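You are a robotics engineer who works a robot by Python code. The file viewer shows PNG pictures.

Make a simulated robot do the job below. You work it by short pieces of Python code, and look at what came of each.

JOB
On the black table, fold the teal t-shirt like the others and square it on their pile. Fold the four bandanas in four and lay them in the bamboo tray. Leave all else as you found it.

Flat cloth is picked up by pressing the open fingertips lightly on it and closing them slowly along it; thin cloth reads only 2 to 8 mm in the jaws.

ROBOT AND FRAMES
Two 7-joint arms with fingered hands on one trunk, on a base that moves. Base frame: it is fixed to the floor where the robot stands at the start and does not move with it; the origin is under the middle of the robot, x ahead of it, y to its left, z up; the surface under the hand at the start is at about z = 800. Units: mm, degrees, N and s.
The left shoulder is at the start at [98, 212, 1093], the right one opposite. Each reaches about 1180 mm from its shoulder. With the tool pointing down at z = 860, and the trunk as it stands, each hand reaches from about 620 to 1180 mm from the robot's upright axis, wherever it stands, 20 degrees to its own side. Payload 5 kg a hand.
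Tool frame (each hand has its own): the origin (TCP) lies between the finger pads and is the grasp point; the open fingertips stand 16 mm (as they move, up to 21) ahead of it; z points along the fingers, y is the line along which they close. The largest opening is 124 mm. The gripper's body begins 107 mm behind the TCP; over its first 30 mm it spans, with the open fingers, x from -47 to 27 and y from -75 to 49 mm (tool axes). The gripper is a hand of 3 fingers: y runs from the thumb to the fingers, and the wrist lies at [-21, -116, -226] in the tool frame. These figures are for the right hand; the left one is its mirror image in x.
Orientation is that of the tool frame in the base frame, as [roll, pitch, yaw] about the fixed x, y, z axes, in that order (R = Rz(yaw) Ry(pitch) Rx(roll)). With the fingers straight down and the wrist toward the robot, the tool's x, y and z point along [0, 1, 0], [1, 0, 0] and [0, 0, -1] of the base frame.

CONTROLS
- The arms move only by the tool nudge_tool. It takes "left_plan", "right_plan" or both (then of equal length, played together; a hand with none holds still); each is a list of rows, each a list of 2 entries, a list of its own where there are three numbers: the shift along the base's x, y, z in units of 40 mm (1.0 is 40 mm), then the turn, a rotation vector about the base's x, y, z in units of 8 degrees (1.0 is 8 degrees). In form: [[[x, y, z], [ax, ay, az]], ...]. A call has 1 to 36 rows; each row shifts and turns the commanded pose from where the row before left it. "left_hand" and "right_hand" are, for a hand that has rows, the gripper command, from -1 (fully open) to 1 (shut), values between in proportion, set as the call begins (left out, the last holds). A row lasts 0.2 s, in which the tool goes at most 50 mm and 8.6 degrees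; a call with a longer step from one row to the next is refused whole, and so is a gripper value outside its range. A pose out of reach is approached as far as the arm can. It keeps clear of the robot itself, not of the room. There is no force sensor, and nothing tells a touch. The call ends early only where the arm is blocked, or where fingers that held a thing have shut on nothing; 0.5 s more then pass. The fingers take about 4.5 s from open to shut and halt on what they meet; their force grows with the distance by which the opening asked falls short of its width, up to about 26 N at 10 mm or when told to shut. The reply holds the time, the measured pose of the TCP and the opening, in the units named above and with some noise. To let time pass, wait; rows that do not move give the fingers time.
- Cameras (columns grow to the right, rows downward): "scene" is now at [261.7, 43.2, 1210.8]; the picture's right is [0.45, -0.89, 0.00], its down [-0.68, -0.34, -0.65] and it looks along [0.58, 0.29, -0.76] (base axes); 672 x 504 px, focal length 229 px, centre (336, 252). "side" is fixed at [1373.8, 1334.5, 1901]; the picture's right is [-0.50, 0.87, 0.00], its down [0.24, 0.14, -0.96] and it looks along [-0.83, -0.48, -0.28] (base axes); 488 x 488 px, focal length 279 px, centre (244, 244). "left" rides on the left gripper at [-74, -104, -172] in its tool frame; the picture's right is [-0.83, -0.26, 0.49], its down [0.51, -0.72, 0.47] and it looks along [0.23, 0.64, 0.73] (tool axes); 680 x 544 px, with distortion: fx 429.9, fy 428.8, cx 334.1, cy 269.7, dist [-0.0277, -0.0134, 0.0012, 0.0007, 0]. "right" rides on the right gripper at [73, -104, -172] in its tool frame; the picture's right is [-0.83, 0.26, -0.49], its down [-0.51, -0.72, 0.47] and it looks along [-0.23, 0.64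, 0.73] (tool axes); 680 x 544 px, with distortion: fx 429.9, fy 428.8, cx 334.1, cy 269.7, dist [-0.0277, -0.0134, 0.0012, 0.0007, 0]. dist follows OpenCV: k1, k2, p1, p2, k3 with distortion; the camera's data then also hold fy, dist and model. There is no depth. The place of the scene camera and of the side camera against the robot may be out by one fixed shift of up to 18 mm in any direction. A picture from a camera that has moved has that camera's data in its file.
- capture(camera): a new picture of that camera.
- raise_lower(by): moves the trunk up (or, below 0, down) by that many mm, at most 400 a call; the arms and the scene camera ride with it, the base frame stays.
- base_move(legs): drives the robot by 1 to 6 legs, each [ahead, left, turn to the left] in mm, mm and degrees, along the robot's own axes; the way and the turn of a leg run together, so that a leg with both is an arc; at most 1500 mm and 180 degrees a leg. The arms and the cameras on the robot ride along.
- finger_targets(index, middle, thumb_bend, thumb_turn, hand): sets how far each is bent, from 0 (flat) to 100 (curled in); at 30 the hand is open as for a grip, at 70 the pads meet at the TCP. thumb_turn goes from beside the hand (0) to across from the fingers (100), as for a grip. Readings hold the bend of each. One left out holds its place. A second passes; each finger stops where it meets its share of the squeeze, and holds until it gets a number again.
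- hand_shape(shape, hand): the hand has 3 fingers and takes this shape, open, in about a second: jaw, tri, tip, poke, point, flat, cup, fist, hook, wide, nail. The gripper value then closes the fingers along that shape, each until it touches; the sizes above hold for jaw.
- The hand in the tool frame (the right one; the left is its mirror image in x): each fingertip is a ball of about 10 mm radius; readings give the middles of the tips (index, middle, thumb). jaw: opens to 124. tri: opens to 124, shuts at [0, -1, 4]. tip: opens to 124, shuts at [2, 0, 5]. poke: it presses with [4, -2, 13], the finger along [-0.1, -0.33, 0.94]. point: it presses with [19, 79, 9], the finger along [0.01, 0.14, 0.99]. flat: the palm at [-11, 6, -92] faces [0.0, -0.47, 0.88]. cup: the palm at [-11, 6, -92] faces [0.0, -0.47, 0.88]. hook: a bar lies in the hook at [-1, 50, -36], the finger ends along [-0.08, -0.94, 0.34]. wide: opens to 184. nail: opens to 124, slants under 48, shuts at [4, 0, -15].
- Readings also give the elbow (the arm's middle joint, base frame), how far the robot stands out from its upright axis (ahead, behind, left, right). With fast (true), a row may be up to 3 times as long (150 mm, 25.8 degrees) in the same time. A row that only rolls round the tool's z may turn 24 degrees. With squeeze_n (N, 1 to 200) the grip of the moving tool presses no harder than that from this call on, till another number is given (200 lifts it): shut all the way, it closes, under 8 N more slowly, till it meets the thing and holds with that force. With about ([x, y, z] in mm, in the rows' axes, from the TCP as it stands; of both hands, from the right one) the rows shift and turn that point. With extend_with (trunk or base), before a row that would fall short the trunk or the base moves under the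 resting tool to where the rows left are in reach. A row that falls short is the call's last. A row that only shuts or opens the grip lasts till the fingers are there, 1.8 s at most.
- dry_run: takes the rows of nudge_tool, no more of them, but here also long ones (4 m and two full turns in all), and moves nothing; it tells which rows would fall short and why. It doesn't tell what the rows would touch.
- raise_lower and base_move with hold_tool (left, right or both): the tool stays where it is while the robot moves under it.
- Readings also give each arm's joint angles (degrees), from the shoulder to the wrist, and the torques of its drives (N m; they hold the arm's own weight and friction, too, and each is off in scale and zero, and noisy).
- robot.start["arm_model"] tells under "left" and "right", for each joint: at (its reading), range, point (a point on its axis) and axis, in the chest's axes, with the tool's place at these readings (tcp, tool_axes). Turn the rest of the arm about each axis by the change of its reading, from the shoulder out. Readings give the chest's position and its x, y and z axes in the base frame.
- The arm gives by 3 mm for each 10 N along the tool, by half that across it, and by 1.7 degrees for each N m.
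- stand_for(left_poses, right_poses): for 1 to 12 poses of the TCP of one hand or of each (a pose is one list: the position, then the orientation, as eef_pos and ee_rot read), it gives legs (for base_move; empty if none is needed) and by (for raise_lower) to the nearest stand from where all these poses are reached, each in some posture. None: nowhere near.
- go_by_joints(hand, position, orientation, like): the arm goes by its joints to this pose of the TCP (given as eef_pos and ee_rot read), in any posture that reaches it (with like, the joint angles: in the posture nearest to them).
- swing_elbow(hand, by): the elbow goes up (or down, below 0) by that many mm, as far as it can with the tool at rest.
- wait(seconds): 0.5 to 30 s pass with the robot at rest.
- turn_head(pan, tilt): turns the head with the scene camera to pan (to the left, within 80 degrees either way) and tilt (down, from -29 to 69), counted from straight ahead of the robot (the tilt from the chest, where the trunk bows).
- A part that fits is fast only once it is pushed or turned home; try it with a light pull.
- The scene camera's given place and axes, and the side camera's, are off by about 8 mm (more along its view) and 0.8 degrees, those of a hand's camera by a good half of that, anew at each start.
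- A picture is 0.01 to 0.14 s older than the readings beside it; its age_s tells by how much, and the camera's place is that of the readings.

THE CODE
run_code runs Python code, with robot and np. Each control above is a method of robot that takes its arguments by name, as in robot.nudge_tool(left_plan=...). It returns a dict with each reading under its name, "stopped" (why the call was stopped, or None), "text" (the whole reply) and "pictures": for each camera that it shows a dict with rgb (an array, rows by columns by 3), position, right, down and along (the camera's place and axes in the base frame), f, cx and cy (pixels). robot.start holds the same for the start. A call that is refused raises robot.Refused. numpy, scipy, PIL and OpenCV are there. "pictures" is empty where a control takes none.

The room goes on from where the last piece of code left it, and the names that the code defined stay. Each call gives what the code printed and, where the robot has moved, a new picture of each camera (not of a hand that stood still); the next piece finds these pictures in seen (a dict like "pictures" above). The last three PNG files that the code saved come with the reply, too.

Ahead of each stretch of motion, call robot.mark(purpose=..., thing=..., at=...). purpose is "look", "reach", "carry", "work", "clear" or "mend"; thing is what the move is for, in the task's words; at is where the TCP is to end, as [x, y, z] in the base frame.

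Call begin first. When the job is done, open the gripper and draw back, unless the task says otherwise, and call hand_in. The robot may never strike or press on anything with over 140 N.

Request:
begin()

```text
The code runs in /workdir/runs/start0.
t: 0.0
left_eef_pos: [559.1, 413.3, 908.1]
left_ee_rot: [-179.5, 0.0, 89.9]
left_finger_gap: 123.6
left_shape: jaw
left_bend: [30.0, 30.0, 30.0, 97.0]
left_fingertips: [[-9.0, 71.3, 3.9], [16.4, 71.4, 4.7], [0.4, -71.9, 1.8]]
left_joint angles: [42.3, 57.8, 19.0, 135.6, 60.2, -99.5, 29.2]
left_joint torques: [12.99, 17.55, 14.91, 3.14, -0.24, 0.89, -0.39]
left_elbow: [159.0, 623.0, 853.1]
right_eef_pos: [705.5, -99.4, 956.0]
right_ee_rot: [179.7, 0.1, 90.3]
right_finger_gap: 123.8
right_shape: jaw
right_bend: [30.0, 30.0, 30.0, 97.0]
right_fingertips: [[9.4, 70.8, 3.6], [-15.5, 72.0, 5.6], [-0.1, -71.8, 2.0]]
right_joint angles: [113.7, 43.6, -63.8, 122.4, 55.5, -98.0, 67.8]
right_joint torques: [39.38, 1.02, 18.65, -0.98, -1.08, 0.6, 0.07]
right_elbow: [460.9, -517.8, 1031.0]
trunk travel left (down, up): [-282.0, 281.0]
robot x, y, heading: [-0.7, -1.4, -0.2]
stands out: [800.0, 300.0, 720.0, 610.0]
chest position: [81.4, 0.2, 1104.8]
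chest axes: [[0.8109, 0.0, -0.5852], [0.0001, 1.0, 0.0], [0.5852, 0.0, 0.8109]]
head pan, tilt: [26.7, 49.5]
at 0 s; pictures: scene, right, left, side
```

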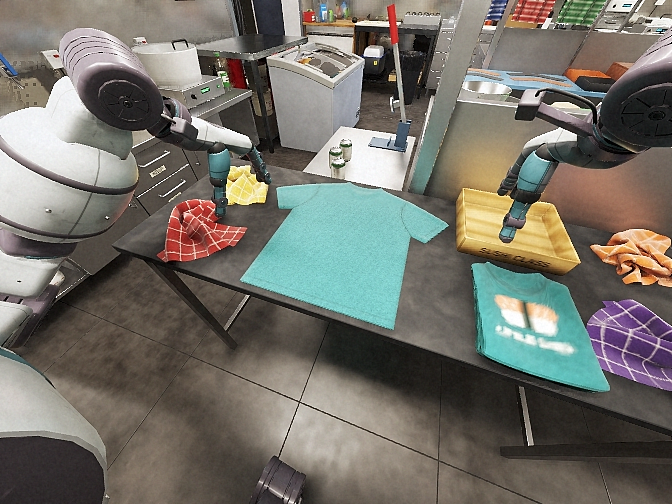

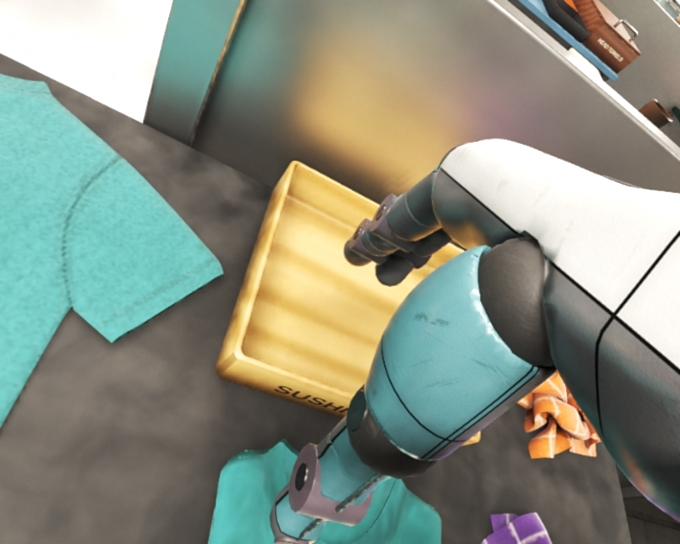

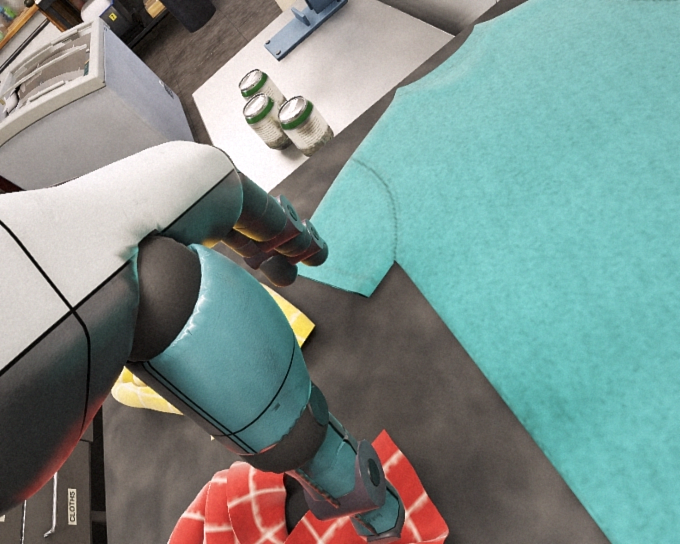

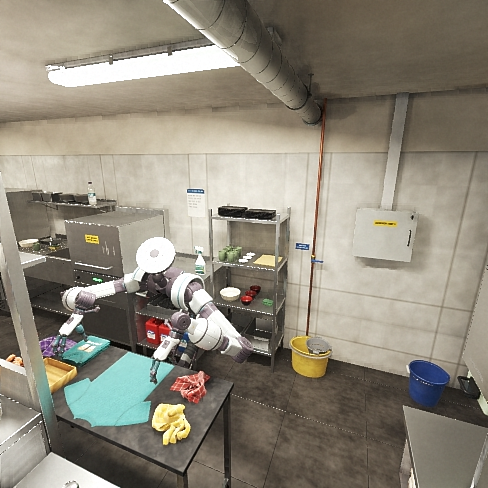

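```python
import numpy as np, cv2, json
from PIL import Image
st=robot.start
print(st.keys())
for k,v in st['pictures'].items():
    print(k,{a:(b if a!='rgb' else b.shape) for a,b in v.items()})
print(json.dumps(st['arm_model'],default=str))
def proj(cam,P):
    P=np.asarray(P,float)
    d=P-np.array(cam['position'])
    x=d@np.array(cam['right']);y=d@np.array(cam['down']);z=d@np.array(cam['along'])
    x=x/z;y=y/z
    if 'dist' in cam and cam['dist'] is not None:
        k1,k2,p1,p2,k3=cam['dist']
        r2=x*x+y*y
        rad=1+k1*r2+k2*r2*r2+k3*r2**3
        xd=x*rad+2*p1*x*y+p2*(r2+2*x*x);yd=y*rad+p1*(r2+2*y*y)+2*p2*x*y
        bad=(r2>2.0)
        x=np.where(bad,1e3,xd);y=np.where(bad,1e3,yd)
    u=cam['cx']+cam['f']*x;v=cam['cy']+cam.get('fy',cam['f'])*y
    u=np.where(z>0,u,-1e4);v=np.where(z>0,v,-1e4)
    return np.stack([u,v],-1)
def ray(cam,u,v):
    x=(u-cam['cx'])/cam['f'];y=(v-cam['cy'])/cam.get('fy',cam['f'])
    if 'dist' in cam and cam['dist'] is not None:
        K=np.array([[cam['f'],0,cam['cx']],[0,cam.get('fy',cam['f']),cam['cy']],[0,0,1]])
        x,y=cv2.undistortPoints(np.array([[[u,v]]],float),K,np.array(cam['dist'],float))[0,0]
    d=x*np.array(cam['right'])+y*np.array(cam['down'])+np.array(cam['along'])
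    return np.array(cam['position'],float),d/np.linalg.norm(d)
def hit(cam,u,v,z=800):
    o,d=ray(cam,u,v);return o+d*(z-o[2])/d[2]
def ortho(cam,x0,x1,y0,y1,z=800,s=1.0,grid=50,name=None):
    # picture: up=+x, left=+y
    H=int((x1-x0)*s);W=int((y1-y0)*s)
    X=x1-(np.arange(H)+.5)/s;Y=y1-(np.arange(W)+.5)/s
    XX,YY=np.meshgrid(X,Y,indexing='ij')
    uv=proj(cam,np.stack([XX,YY,np.full_like(XX,z)],-1)).astype(np.float32)
    im=cv2.remap(np.ascontiguousarray(cam['rgb']),uv[...,0],uv[...,1],cv2.INTER_CUBIC)
    if grid:
        ov=im.copy()
        for x in range(int(np.ceil(x0/grid))*grid,int(x1)+1,grid):
            r=int((x1-x)*s);cv2.line(ov,(0,r),(W,r),(255,255,255),1)
        for y in range(int(np.ceil(y0/grid))*grid,int(y1)+1,grid):
            c=int((y1-y)*s);cv2.line(ov,(c,0),(c,H),(255,255,255),1)
        im=cv2.addWeighted(ov,.22,im,.78,0)
        for x in range(int(np.ceil(x0/grid))*grid,int(x1)+1,grid):
            r=int((x1-x)*s);cv2.putText(im,str(x),(2,r-2),0,.4,(255,255,0),1,cv2.LINE_AA)
        for y in range(int(np.ceil(y0/grid))*grid,int(y1)+1,grid):
            c=int((y1-y)*s);cv2.putText(im,str(y),(c+2,12),0,.4,(255,255,0),1,cv2.LINE_AA)
    if name: Image.fromarray(im).save(name)
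    return im
def zoom(cam,u0,v0,u1,v1,s,name):
    im=cam['rgb'][v0:v1,u0:u1]
    im=cv2.resize(im,None,fx=s,fy=s,interpolation=cv2.INTER_CUBIC)
    Image.fromarray(im).save(name)
P=st['pictures']
ortho(P['scene'],300,1100,-600,850,s=1.0,name='o1.png')
zoom(P['scene'],0,0,672,504,2,'z1.png')
zoom(P['side'],0,280,260,488,5,'z2.png')
```

```text
dict_keys(['stopped', 'text', 't', 'left_eef_pos', 'left_ee_rot', 'left_finger_gap', 'left_shape', 'left_bend', 'left_fingertips', 'left_joint angles', 'left_joint torques', 'left_elbow', 'right_eef_pos', 'right_ee_rot', 'right_finger_gap', 'right_shape', 'right_bend', 'right_fingertips', 'right_joint angles', 'right_joint torques', 'right_elbow', 'trunk travel left (down, up)', 'robot x, y, heading', 'stands out', 'chest position', 'chest axes', 'head pan, tilt', 'pictures', 'arm_model'])
scene {'position': array([ 261.7,   43.2, 1210.8]), 'right': array([ 0.4499, -0.8931,  0.    ]), 'down': array([-0.6786, -0.3419, -0.6501]), 'along': array([ 0.5806,  0.2925, -0.7599]), 'f': 229.3, 'cx': 336.0, 'cy': 252.0, 'age_s': 0.036, 'rgb': (504, 672, 3)}
right {'position': array([ 599.8,  -26.5, 1127.8]), 'right': array([ 0.2628, -0.8285,  0.4945]), 'down': array([-0.7154, -0.5113, -0.4764]), 'along': array([ 0.6476, -0.2286, -0.727 ]), 'f': 429.9, 'cx': 334.1, 'cy': 269.7, 'fy': 428.8, 'dist': array([-0.0277, -0.0134,  0.0012,  0.0007,  0.    ]), 'model': 'radial', 'age_s': 0.043, 'rgb': (544, 680, 3)}
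left {'position': array([ 456. ,  340.1, 1081.3]), 'right': array([-0.2666, -0.8288, -0.492 ]), 'down': array([-0.7231,  0.5094, -0.4665]), 'along': array([ 0.6372,  0.2314, -0.7351]), 'f': 429.9, 'cx': 334.1, 'cy': 269.7, 'fy': 428.8, 'dist': array([-0.0277, -0.0134,  0.0012,  0.0007,  0.    ]), 'model': 'radial', 'age_s': 0.033, 'rgb': (544, 680, 3)}
side {'position': array([1373.8, 1334.5, 1901. ]), 'right': array([-0.4974,  0.8675,  0.    ]), 'down': array([ 0.2439,  0.1399, -0.9596]), 'along': array([-0.8325, -0.4774, -0.2812]), 'f': 279.2, 'cx': 244.0, 'cy': 244.0, 'age_s': 0.041, 'rgb': (488, 488, 3)}
{"left": {"at": [42.29, 57.77, 19.04, 135.64, 60.21, -99.53, 29.21], "range": [[-66.0, 170.0], [-23.0, 147.0], [-147.0, 147.0], [2.0, 144.0], [-164.0, 164.0], [-115.0, 115.0], [-172.0, 172.0]], "point": [[20.0, 127.9, 0.0], [20.0, 211.7, 0.0], [71.5, 333.1, -56.6], [210.1, 622.6, -158.6], [246.8, 580.1, -24.0], [277.6, 435.0, 237.1], [330.0, 435.0, 220.4]], "axis": [[0.0, -1.0, 0.0], [0.7397, 0.0, 0.6729], [-0.3589, -0.8459, 0.3946], [0.7793, -0.5042, -0.372], [-0.1026, 0.4831, -0.8695], [-0.1492, -0.8717, -0.4667], [-0.9529, 0.0008, 0.3032]], "slides": [false, false, false, false, false, false, false], "tcp": [502.5, 413.6, 120.1], "tool_axes": [[0.0014, 1.0, 0.0019], [0.8156, -0.0023, 0.5786], [0.5786, 0.0008, -0.8156]]}, "right": {"at": [113.68, 43.57, -63.77, 122.42, 55.46, -97.98, 67.76], "range": [[-66.0, 170.0], [-23.0, 147.0], [-147.0, 147.0], [2.0, 144.0], [-164.0, 164.0], [-115.0, 115.0], [-172.0, 172.0]], "point": [[20.0, -128.0, 0.0], [20.0, -211.7, 0.0], [115.2, -310.7, 41.8], [351.4, -518.1, 162.7], [375.1, -396.8, 239.9], [366.8, -121.1, 358.6], [419.5, -120.9, 342.6]], "axis": [[0.0, -1.0, 0.0], [0.4016, 0.0, -0.9158], [0.6635, -0.6892, 0.291], [-0.6392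, -0.3202, 0.6992], [-0.0275, 0.9181, 0.3953], [0.2706, -0.3738, 0.8871], [0.9568, 0.0026, -0.2908]], "slides": [false, false, false, false, false, false, false], "tcp": [593.2, -99.3, 244.5], "tool_axes": [[-0.0039, 1.0, -0.0041], [0.808, 0.0056, 0.5891], [0.5891, -0.001, -0.808]]}}
at 0 s; pictures: o1.png, z1.png, z2.png
```

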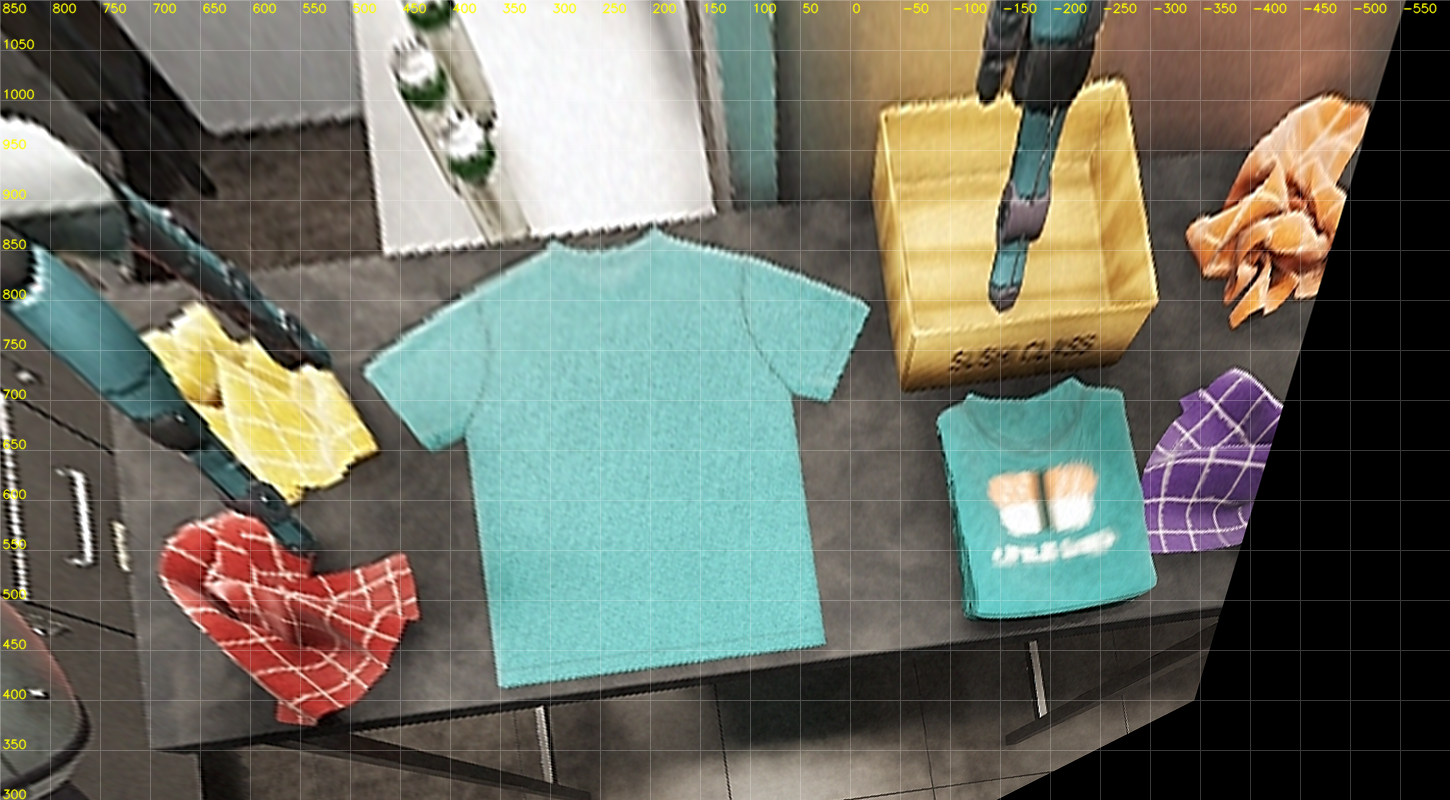

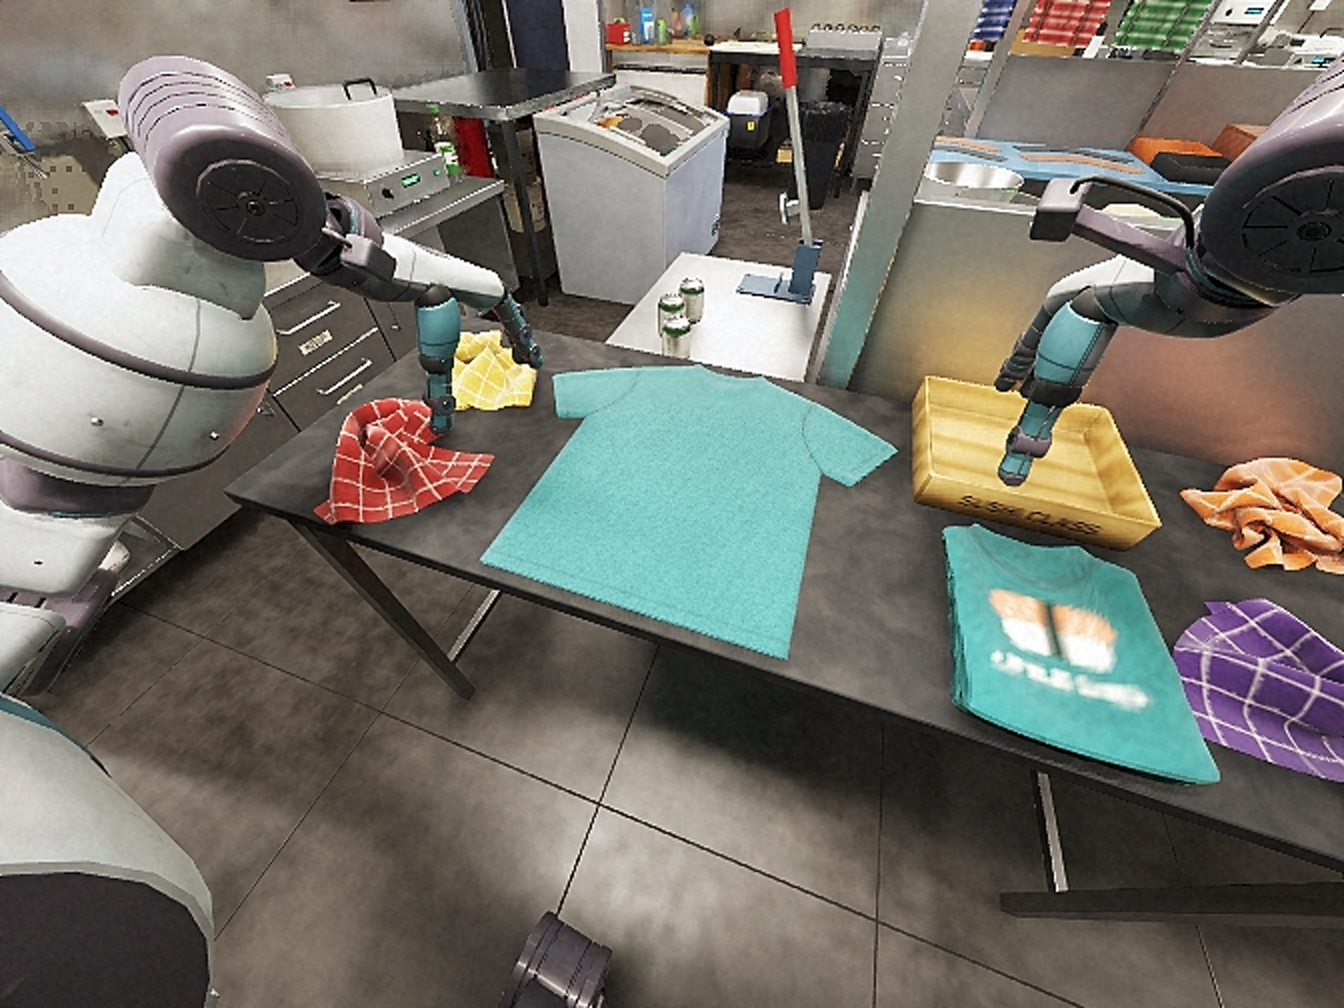

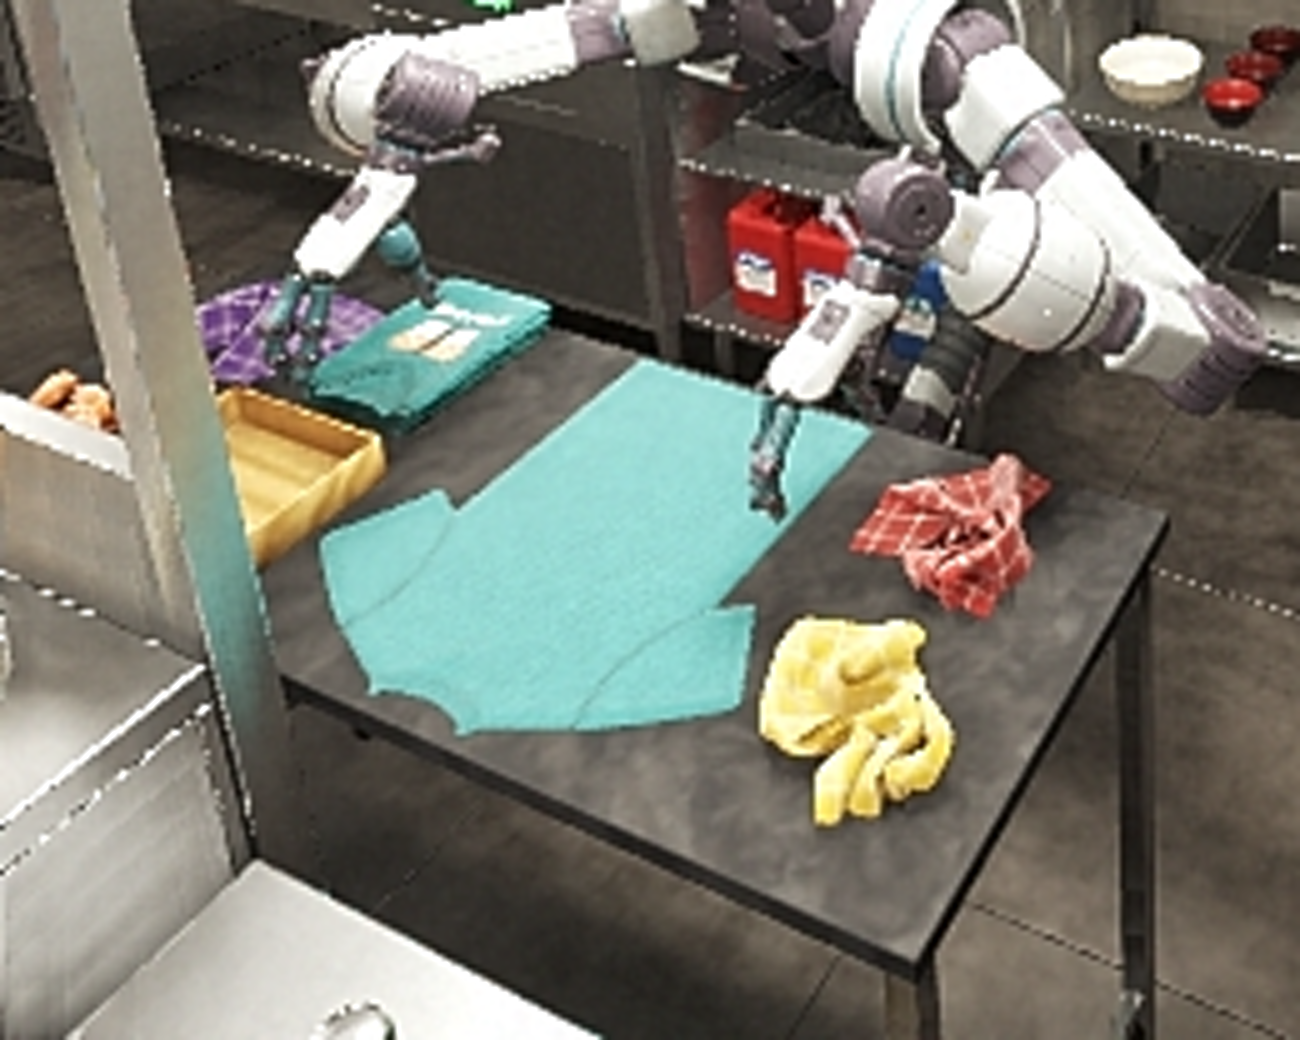

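```python
ortho(P['left'],350,950,0,750,s=1.4,name='o1.png')
ortho(P['right'],450,1050,-600,250,s=1.4,name='o2.png')
ortho(P['side'],300,1000,-650,800,s=1.0,name='o3.png')
```

```text
at 0 s; pictures: o1.png, o2.png, o3.png
```

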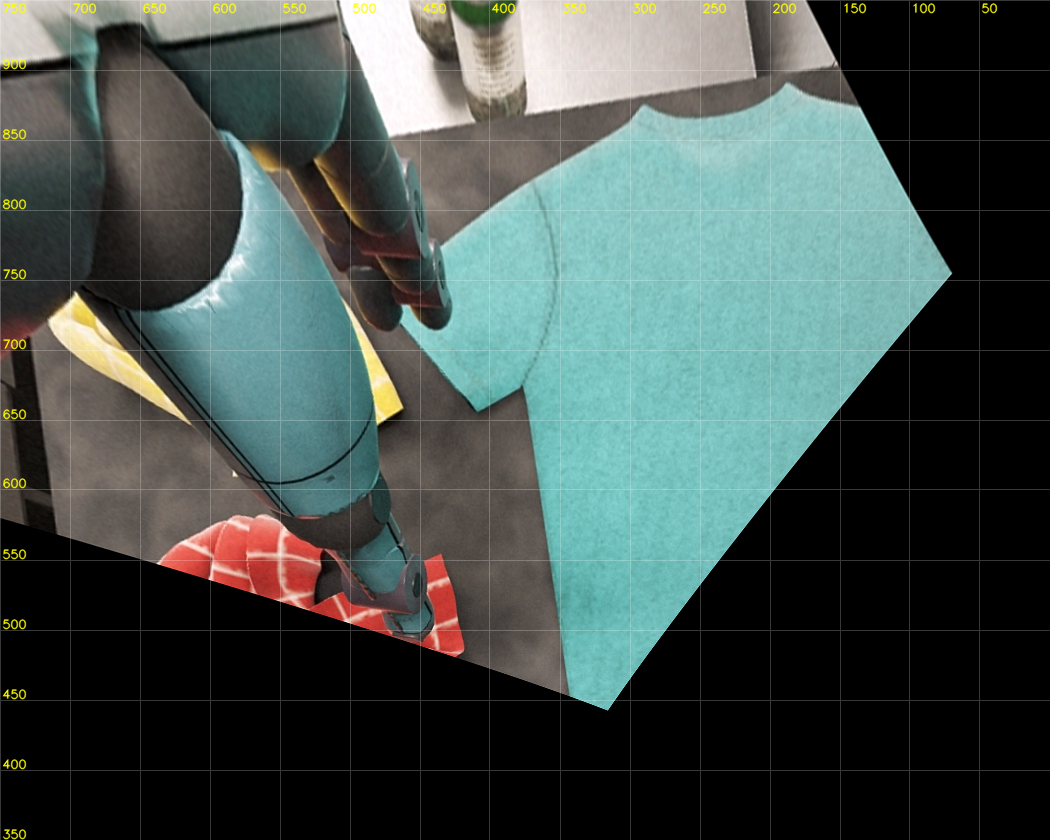

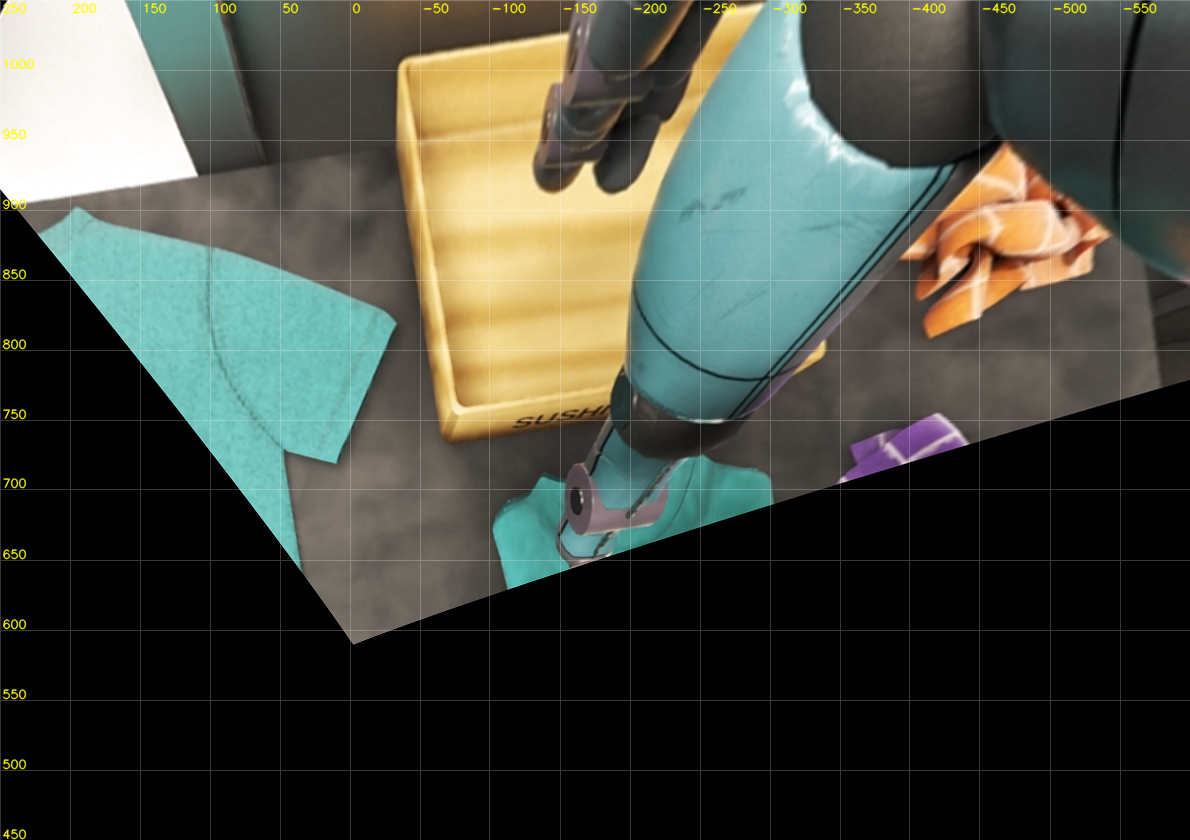

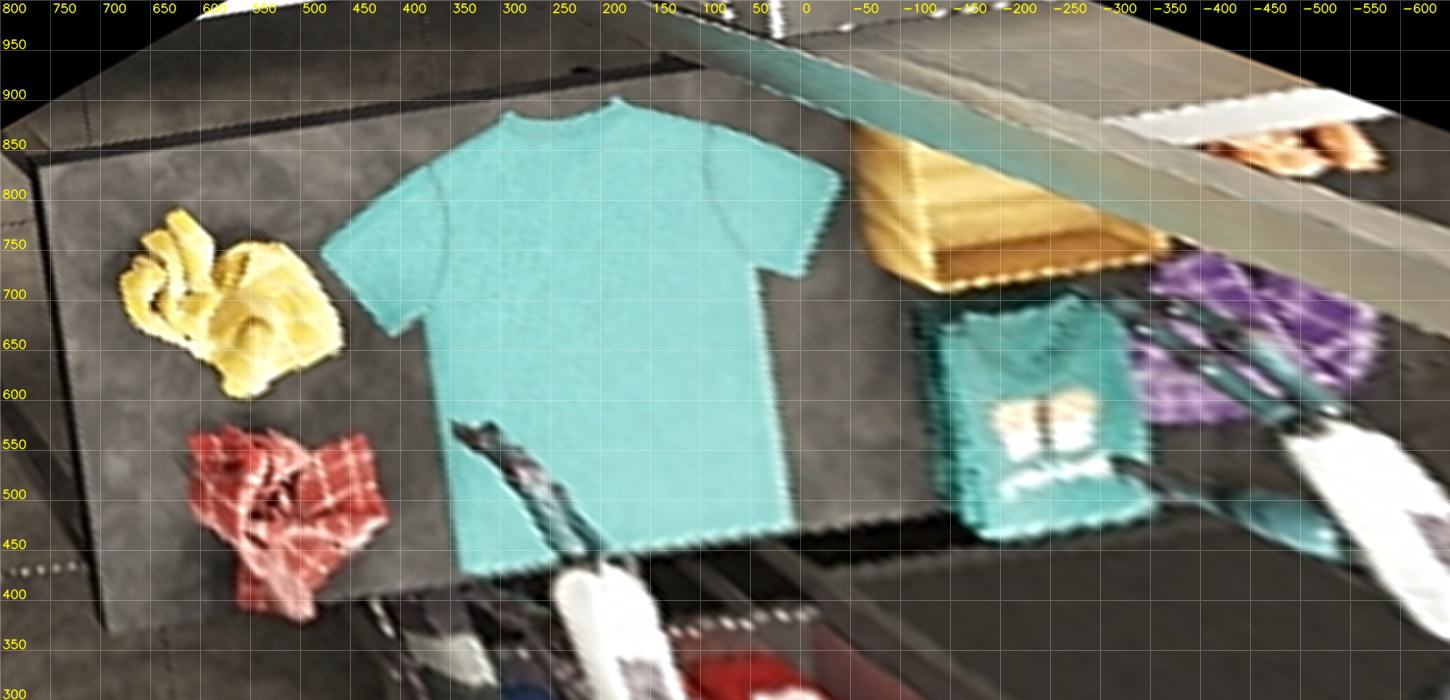

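```python
from scipy.spatial.transform import Rotation as Rot
from scipy.optimize import least_squares
AM=st['arm_model']
def FK(h,q,chest_p,chest_ax,full=False):
    m=AM[h];R=np.eye(3);p=np.zeros(3);pts=[];axs=[]
    for i in range(7):
        a=np.array(m['axis'][i]);a=a/np.linalg.norm(a);c=np.array(m['point'][i])
        pts.append(R@c+p);axs.append(R@a)
        Ri=Rot.from_rotvec(a*np.radians(q[i]-m['at'][i])).as_matrix()
        p=p+R@(c-Ri@c);R=R@Ri
    C=np.array(chest_ax).T
    tp=C@(R@np.array(m['tcp'])+p)+np.array(chest_p)
    tR=C@R@np.array(m['tool_axes']).T
    if full: return tp,tR,np.array([C@x+np.array(chest_p) for x in pts]),np.array([C@x for x in axs])
    return tp,tR
for h in('left','right'):
    tp,tR,pts,axs=FK(h,st[h+'_joint angles'],st['chest position'],st['chest axes'],True)
    print(h,tp.round(1),Rot.from_matrix(tR).as_euler('xyz',degrees=True).round(1));print(pts.round(0));print(axs.round(2))
    print('in tool',((pts-tp)@tR).round(0)[-3:],(axs@tR).round(2)[-3:])
def subpix(cam,u,v,w=3):
    g=cv2.cvtColor(np.ascontiguousarray(cam['rgb']),cv2.COLOR_RGB2GRAY).astype(np.float32)
    return cv2.cornerSubPix(g,np.array([[[u,v]]],np.float32),(w,w),(-1,-1),(3,30,.01))[0,0]
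def tri(obs):
    A=np.zeros((3,3));b=np.zeros(3)
    for cam,u,v in obs:
        o,d=ray(cam,u,v);M=np.eye(3)-np.outer(d,d);A+=M;b+=M@o
    X=np.linalg.solve(A,b)
    return X,[np.linalg.norm(np.cross(X-ray(c,u,v)[0],ray(c,u,v)[1])).round(1) for c,u,v in obs]
print(tri([(P['left'],475,25),(P['right'],46,82)]))
zoom(P['scene'],400,150,672,420,4,'z1.png')
```

```text
left [559.4 414.  908. ] [-1.795e+02 -1.000e-01  8.990e+01]
[[  98.  128. 1093.]
 [  98.  212. 1093.]
 [ 106.  333. 1017.]
 [ 159.  623.  853.]
 [ 268.  580.  941.]
 [ 446.  435. 1135.]
 [ 478.  435. 1090.]]
[[-0.   -1.    0.  ]
 [ 0.99  0.    0.11]
 [-0.06 -0.85  0.53]
 [ 0.41 -0.5  -0.76]
 [-0.59  0.48 -0.64]
 [-0.39 -0.87 -0.29]
 [-0.6   0.    0.8 ]]
in tool [[ 166. -292.  -30.]
 [  21. -116. -226.]
 [  21.  -83. -182.]] [[ 0.48 -0.59  0.65]
 [-0.87 -0.39  0.29]
 [-0.   -0.6  -0.8 ]]
right [705.5 -99.5 955.8] [1.798e+02 1.000e-01 9.020e+01]
[[  98. -128. 1093.]
 [  98. -212. 1093.]
 [ 199. -311. 1071.]
 [ 461. -518. 1031.]
 [ 526. -397. 1080.]
 [ 589. -121. 1181.]
 [ 622. -121. 1137.]]
[[-0.   -1.    0.  ]
 [-0.21  0.   -0.98]
 [ 0.71 -0.69 -0.15]
 [-0.11 -0.32  0.94]
 [ 0.21  0.92  0.34]
 [ 0.74 -0.37  0.56]
 [ 0.6   0.   -0.8 ]]
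in tool [[-297. -180. -125.]
 [ -21. -116. -226.]
 [ -21.  -83. -182.]] [[ 0.92  0.22 -0.34]
 [-0.38  0.74 -0.56]
 [ 0.    0.6   0.8 ]]
(array([894.8635174 , 188.38311378, 802.07193392]), [np.float64(4.8), np.float64(4.8)])
at 0 s; pictures: z1.png
```

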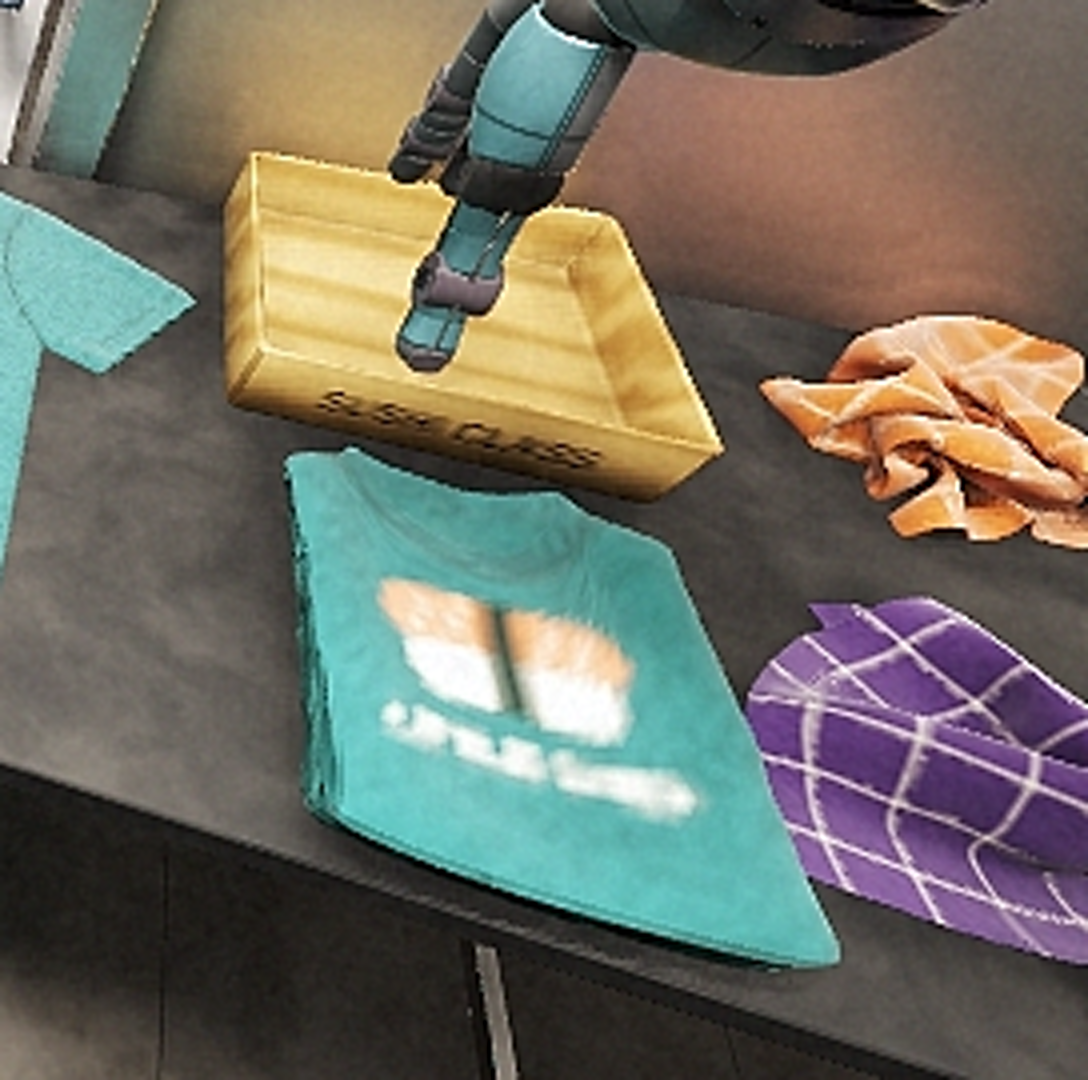

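```python
def tiles(items,name,r=12,s=10,cols=6):
    out=[]
    for cam,u,v,lab in items:
        u0=int(round(u))-r;v0=int(round(v))-r
        pad=cv2.copyMakeBorder(cam['rgb'],50,50,50,50,cv2.BORDER_CONSTANT)
        im=cv2.resize(pad[v0+50:v0+51+2*r,u0+50:u0+51+2*r],None,fx=s,fy=s,interpolation=cv2.INTER_CUBIC)
        c=(int((u-u0+.5)*s),int((v-v0+.5)*s))
        cv2.drawMarker(im,c,(255,0,0),cv2.MARKER_CROSS,14,1)
        cv2.putText(im,f'{lab} {u:.1f},{v:.1f}',(2,12),0,.42,(255,255,0),1,cv2.LINE_AA)
        out.append(im)
    while len(out)%cols: out.append(np.zeros_like(out[0]))
    Image.fromarray(np.vstack([np.hstack(out[i:i+cols]) for i in range(0,len(out),cols)])).save(name)
OBS0={'Lpit':{'left':(398,260),'scene':(292,209),'side':(141,402)},
'Lsl':{'left':(370,297),'scene':(278,208),'side':(151,401)},
'Lst':{'scene':(277,187),'side':(148,422)},
'Lneck':{'left':(397,87),'scene':(349,182),'side':(92,427)},
'Rneck':{'left':(475,25),'right':(46,82),'scene':(382,188),'side':(73,418)},
'Rst':{'right':(224,273),'scene':(448,225),'side':(63.5,388)},
'Rsl':{'right':(113,343),'scene':(425,243),'side':(88,377.5)},
'Rpit':{'right':(72,309),'scene':(410,237),'side':(91,382)},
'Lhem':{'scene':(241,280),'side':(174,365.5)},
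'Rhem':{'scene':(393,329),'side':(128,351.5)}}
items=[(P[c],*uv,k+c[:2]) for k,o in OBS0.items() for c,uv in o.items()]
tiles(items,'t1.png',r=10,s=10,cols=7)
# fingertips
def tipsW(r,h):
    R=Rot.from_euler('xyz',r[h+'_ee_rot'],degrees=True).as_matrix()
    return np.array(r[h+'_eef_pos'])+np.array(r[h+'_fingertips'])@R.T
items=[]
for h in('left','right'):
    T=tipsW(st,h)
    for c in (h,'scene'):
        for i in range(3):
            u,v=proj(P[c],T[i]);items.append((P[c],u,v,h[0]+c[:2]+str(i)))
tiles(items,'t2.png',r=30,s=4,cols=6)
```

```text
at 0 s; pictures: t1.png, t2.png
```

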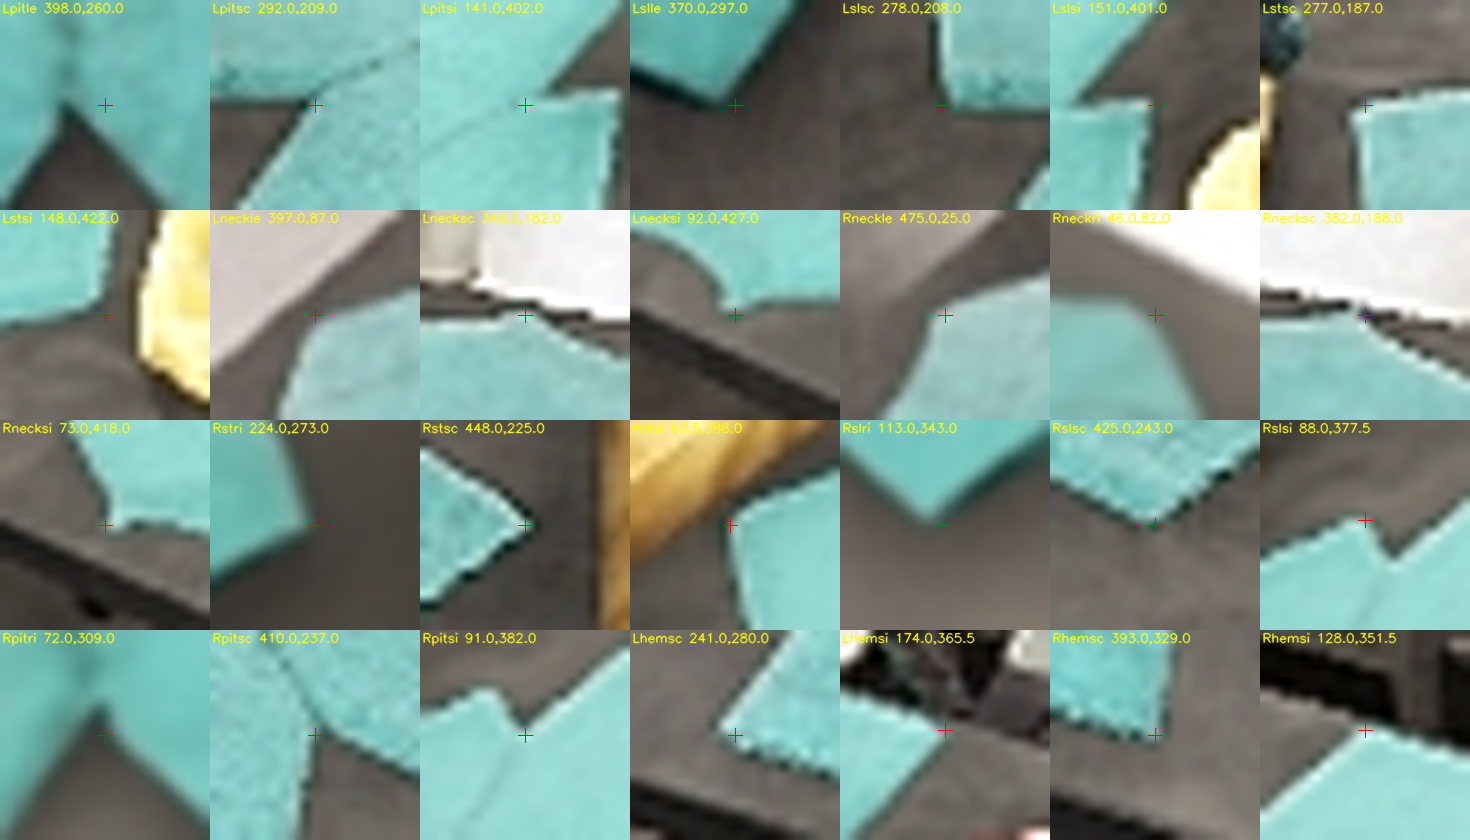

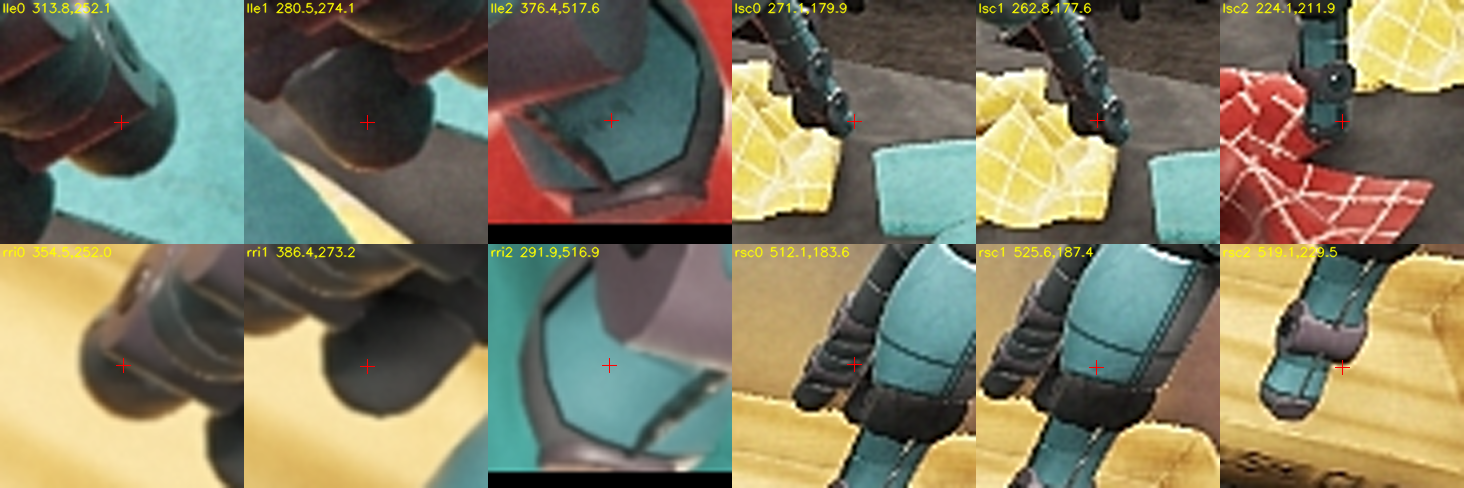

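```python
CAL={k:np.zeros(9) for k in('scene','left','right','side')}  # shift cam(3), rot cam deg(3), shift base(3)
def fix(cam,name,p=None):
    p=CAL[name] if p is None else p
    R=np.stack([cam['right'],cam['down'],cam['along']],1)
    c=dict(cam);c['position']=np.array(cam['position'])+R@p[:3]+p[6:9]
    R2=R@Rot.from_rotvec(np.radians(p[3:6])).as_matrix()
    c['right'],c['down'],c['along']=R2[:,0],R2[:,1],R2[:,2]
    return c
OBS0={'Lpit':{'left':(394,259.5),'scene':(291.8,208.5),'side':(142.3,401)},
'Lsl':{'left':(368.3,296.7),'scene':(278.4,208.5),'side':(150.5,400.6)},
'Lst':{'scene':(275.7,187.5),'side':(147.3,421)},
'Lneck':{'left':(397.1,87.3),'scene':(349,181.7),'side':(90.7,426.7)},
'Rneck':{'left':(474.3,25),'right':(44.3,80.4),'scene':(381.6,187.6),'side':(73.7,418.7)},
'Rst':{'right':(223.7,273),'scene':(448.8,225.1),'side':(63.4,387.2)},
'Rsl':{'right':(113.3,343.2),'scene':(424.9,243.3),'side':(87.8,376.8)},
'Rpit':{'right':(71.6,305.7),'scene':(410,235.2),'side':(91,381.7)},
'Lhem':{'scene':(239.3,279.6),'side':(174,365.4)},
'Rhem':{'scene':(393.3,329.6),'side':(127.8,351.2)}}
PL=[(k,c,P[c],uv) for k,o in OBS0.items() for c,uv in o.items()]   # points on the table plane
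TL,TR=tipsW(st,'left'),tipsW(st,'right')
KN=[(TL[0],'scene',P['scene'],(267.6,179.9),1.5),(TL[2],'scene',P['scene'],(220.1,212.4),1.5),
    (TR[0],'scene',P['scene'],(501.8,190.6),2.),(TR[2],'scene',P['scene'],(506.1,235.2),2.),
    (TL[0],'left',P['left'],(315,252.3),1.5),(TL[1],'left',P['left'],(283.3,273.3),1.5),
    (TR[0],'right',P['right'],(356,252.2),1.5),(TR[1],'right',P['right'],(389.4,272.4),1.5)]
ZT=[802.,3.]
def BA(verbose=True):
    global CAL,PTS,Z0
    names=sorted({k for k,*_ in PL});cn=['scene','left','right','side']
    X0=[]
    for n in names:
        k,c,cam,uv=[o for o in PL if o[0]==n][0];X0+=list(hit(cam,*uv,801)[:2])
    x0=np.r_[np.zeros(36),801,X0]
    sig={'scene':[5,5,8,.6,.6,.6,9,9,9],'side':[5,5,8,.6,.6,.6,9,9,9],'left':[3,3,4,.35,.35,.35,2,2,2],'right':[3,3,4,.35,.35,.35,2,2,2]}
    def res(x):
        C={c:x[9*i:9*i+9] for i,c in enumerate(cn)};z=x[36];X=dict(zip(names,x[37:].reshape(-1,2)))
        r=[]
        for k,c,cam,uv in PL: r+=list((proj(fix(cam,c,C[c]),[*X[k],z])-uv)/(.6 if c in('scene','side') else 1.2))
        for p,c,cam,uv,s in KN: r+=list((proj(fix(cam,c,C[c]),p)-uv)/s)
        for c in cn: r+=list(C[c]/sig[c])
        r.append((z-ZT[0])/ZT[1])
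        return np.array(r)
    s=least_squares(res,x0,loss='soft_l1',f_scale=1.5);x=s.x
    CAL={c:x[9*i:9*i+9] for i,c in enumerate(cn)};Z0=x[36];PTS=dict(zip(names,x[37:].reshape(-1,2)))
    if verbose:
        print('z',Z0.round(1),'rms',np.sqrt(np.mean(s.fun**2)).round(2))
        for c in cn: print(c,CAL[c].round(2))
        print({k:v.round(1).tolist() for k,v in PTS.items()})
        print(s.fun[2*len(PL):2*len(PL)+2*len(KN)].round(1))
BA()
mid=lambda a,b:(PTS[a]+PTS[b])/2
ax=mid('Lneck','Rneck')-mid('Lhem','Rhem');print('axis',np.degrees(np.arctan2(ax[1],ax[0])),np.linalg.norm(ax),mid('Lhem','Rhem'))
a=ax/np.linalg.norm(ax);b=np.array([-a[1],a[0]])
for k,v in PTS.items(): d=v-mid('Lhem','Rhem');print(k,(d@a).round(1),(d@b).round(1))
ortho(fix(P['scene'],'scene'),300,1100,-600,850,z=Z0,s=1.0,name='o1.png');
```

```text
z 801.2 rms 0.51
scene [ 2.53 -0.16 -3.26  0.49  0.32 -0.94  1.55 -9.78  3.47]
left [-0.08  0.25 -0.69  0.08 -0.28 -0.46 -0.18  0.05  0.09]
right [-1.1  -0.76  1.78 -0.37  0.1  -0.3   0.39  0.47 -0.39]
side [ 0.29 -0.69  3.75 -0.01 -0.   -0.23 -5.12 -1.67  0.87]
{'Lhem': [418.9, 338.4], 'Lneck': [880.6, 292.3], 'Lpit': [675.8, 378.2], 'Lsl': [656.1, 410.5], 'Lst': [739.2, 483.0], 'Rhem': [466.8, 8.3], 'Rneck': [896.8, 189.9], 'Rpit': [727.6, 46.0], 'Rsl': [717.3, 7.0], 'Rst': [816.7, -34.8]}
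[-0.4  1.3 -0.5  0.2  0.  -0.3  0.1 -0.2  0.9 -0.2 -0.2  0.3  0.4 -0.8
 -0.5  0.1]
axis 8.642660527043939 450.9906503047512 [442.82372802 173.31451877]
Lhem 1.1 166.8
Lneck 450.7 51.9
Lpit 261.2 167.5
Lsl 246.5 202.5
Lst 339.6 261.6
Rhem -1.1 -166.8
Rneck 451.3 -51.9
Rpit 262.4 -168.6
Rsl 246.4 -205.7
Rst 338.4 -261.9
at 0 s; pictures: o1.png
```

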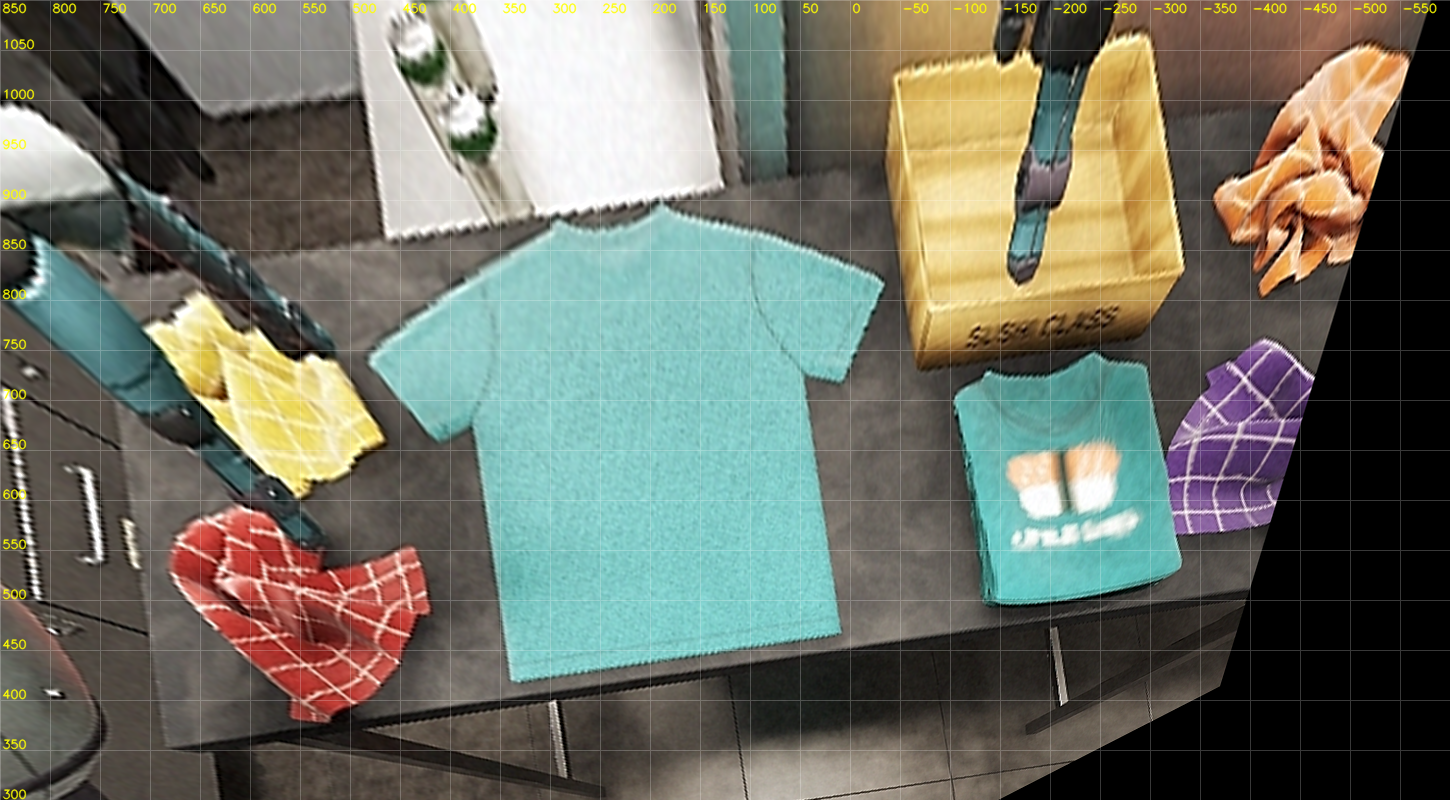

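```python
TH=np.radians(8.64);O=np.array([442.8,173.3,801.0])
RT=Rot.from_euler('z',TH).as_matrix()
def W(p): return O+np.asarray(p,float)@RT.T      # table -> base
def Tt(p): return (np.asarray(p,float)-O)@RT      # base -> table
def C(name,src=None):
    src=seen if src is None else src
    return fix(src[name],name)
def hitT(cam,u,v,h=0): return Tt(hit(cam,u,v,O[2]+h))
def orthoT(cam,u0,u1,v0,v1,h=0,s=1.5,grid=50,name=None,marks=(),polys=()):
    H=int((u1-u0)*s);Wd=int((v1-v0)*s)
    U=u1-(np.arange(H)+.5)/s;V=v1-(np.arange(Wd)+.5)/s
    UU,VV=np.meshgrid(U,V,indexing='ij')
    uv=proj(cam,W(np.stack([UU,VV,np.full_like(UU,h)],-1))).astype(np.float32)
    im=cv2.remap(np.ascontiguousarray(cam['rgb']),uv[...,0],uv[...,1],cv2.INTER_CUBIC)
    if grid:
        ov=im.copy()
        us=range(int(np.ceil(u0/grid))*grid,int(u1)+1,grid);vs=range(int(np.ceil(v0/grid))*grid,int(v1)+1,grid)
        for x in us: r=int((u1-x)*s);cv2.line(ov,(0,r),(Wd,r),(255,255,255),1)
        for y in vs: c=int((v1-y)*s);cv2.line(ov,(c,0),(c,H),(255,255,255),1)
        im=cv2.addWeighted(ov,.2,im,.8,0)
        for x in us: r=int((u1-x)*s);cv2.putText(im,str(x),(2,r-2),0,.4,(0,255,0),1,cv2.LINE_AA)
        for y in vs: c=int((v1-y)*s);cv2.putText(im,str(y),(c+2,12),0,.4,(0,255,0),1,cv2.LINE_AA)
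    for m in marks: cv2.drawMarker(im,(int((v1-m[1])*s),int((u1-m[0])*s)),(255,0,255),cv2.MARKER_CROSS,12,1)
    for pl in polys: cv2.polylines(im,[np.array([[(v1-m[1])*s,(u1-m[0])*s] for m in pl]).astype(np.int32)],True,(255,0,255),1,cv2.LINE_AA)
    if name: Image.fromarray(im).save(name)
    return im
sc,sd,rc=C('scene',P),C('side',P),C('right',P)
for lab,o in {'pile Lneck':[(sc,487.4,261.6),(rc,281,440),(sd,79.5,362.3)],'pile Lshoulder':[(sc,471.3,263.6),(rc,223,462)],
  'tray NL':[(sc,465.3,236.5),(rc,236,357),(sd,76,367.3)],'tray FL':[(sc,463,188.3),(rc,296,160)],'tray NR':[(sc,580.3,262.3),(sd,46,357.5)]}.items():
    X,e=tri(o);print(lab,Tt(X).round(1),e)
ims=[orthoT(sc,-50,520,-620,-220,h=h,s=1.5) for h in(0,25)]
Image.fromarray(np.hstack(ims)).save('o1.png')
ims=[orthoT(c,-50,300,-560,-220,h=25,s=2) for c in(sc,sd)]
Image.fromarray(np.hstack(ims)).save('o2.png')
```

```text
pile Lneck [ 202.1 -328.9   29.7] [np.float64(3.7), np.float64(8.1), np.float64(11.0)]
pile Lshoulder [ 184.5 -298.4   31.4] [np.float64(0.2), np.float64(0.2)]
tray NL [ 248.6 -281.7   45.7] [np.float64(1.6), np.float64(1.7), np.float64(2.7)]
tray FL [ 477.9 -287.1   34.6] [np.float64(1.2), np.float64(1.2)]
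tray NR [ 251.3 -510.5   43.3] [np.float64(2.0), np.float64(2.0)]
at 0 s; pictures: o1.png, o2.png
```

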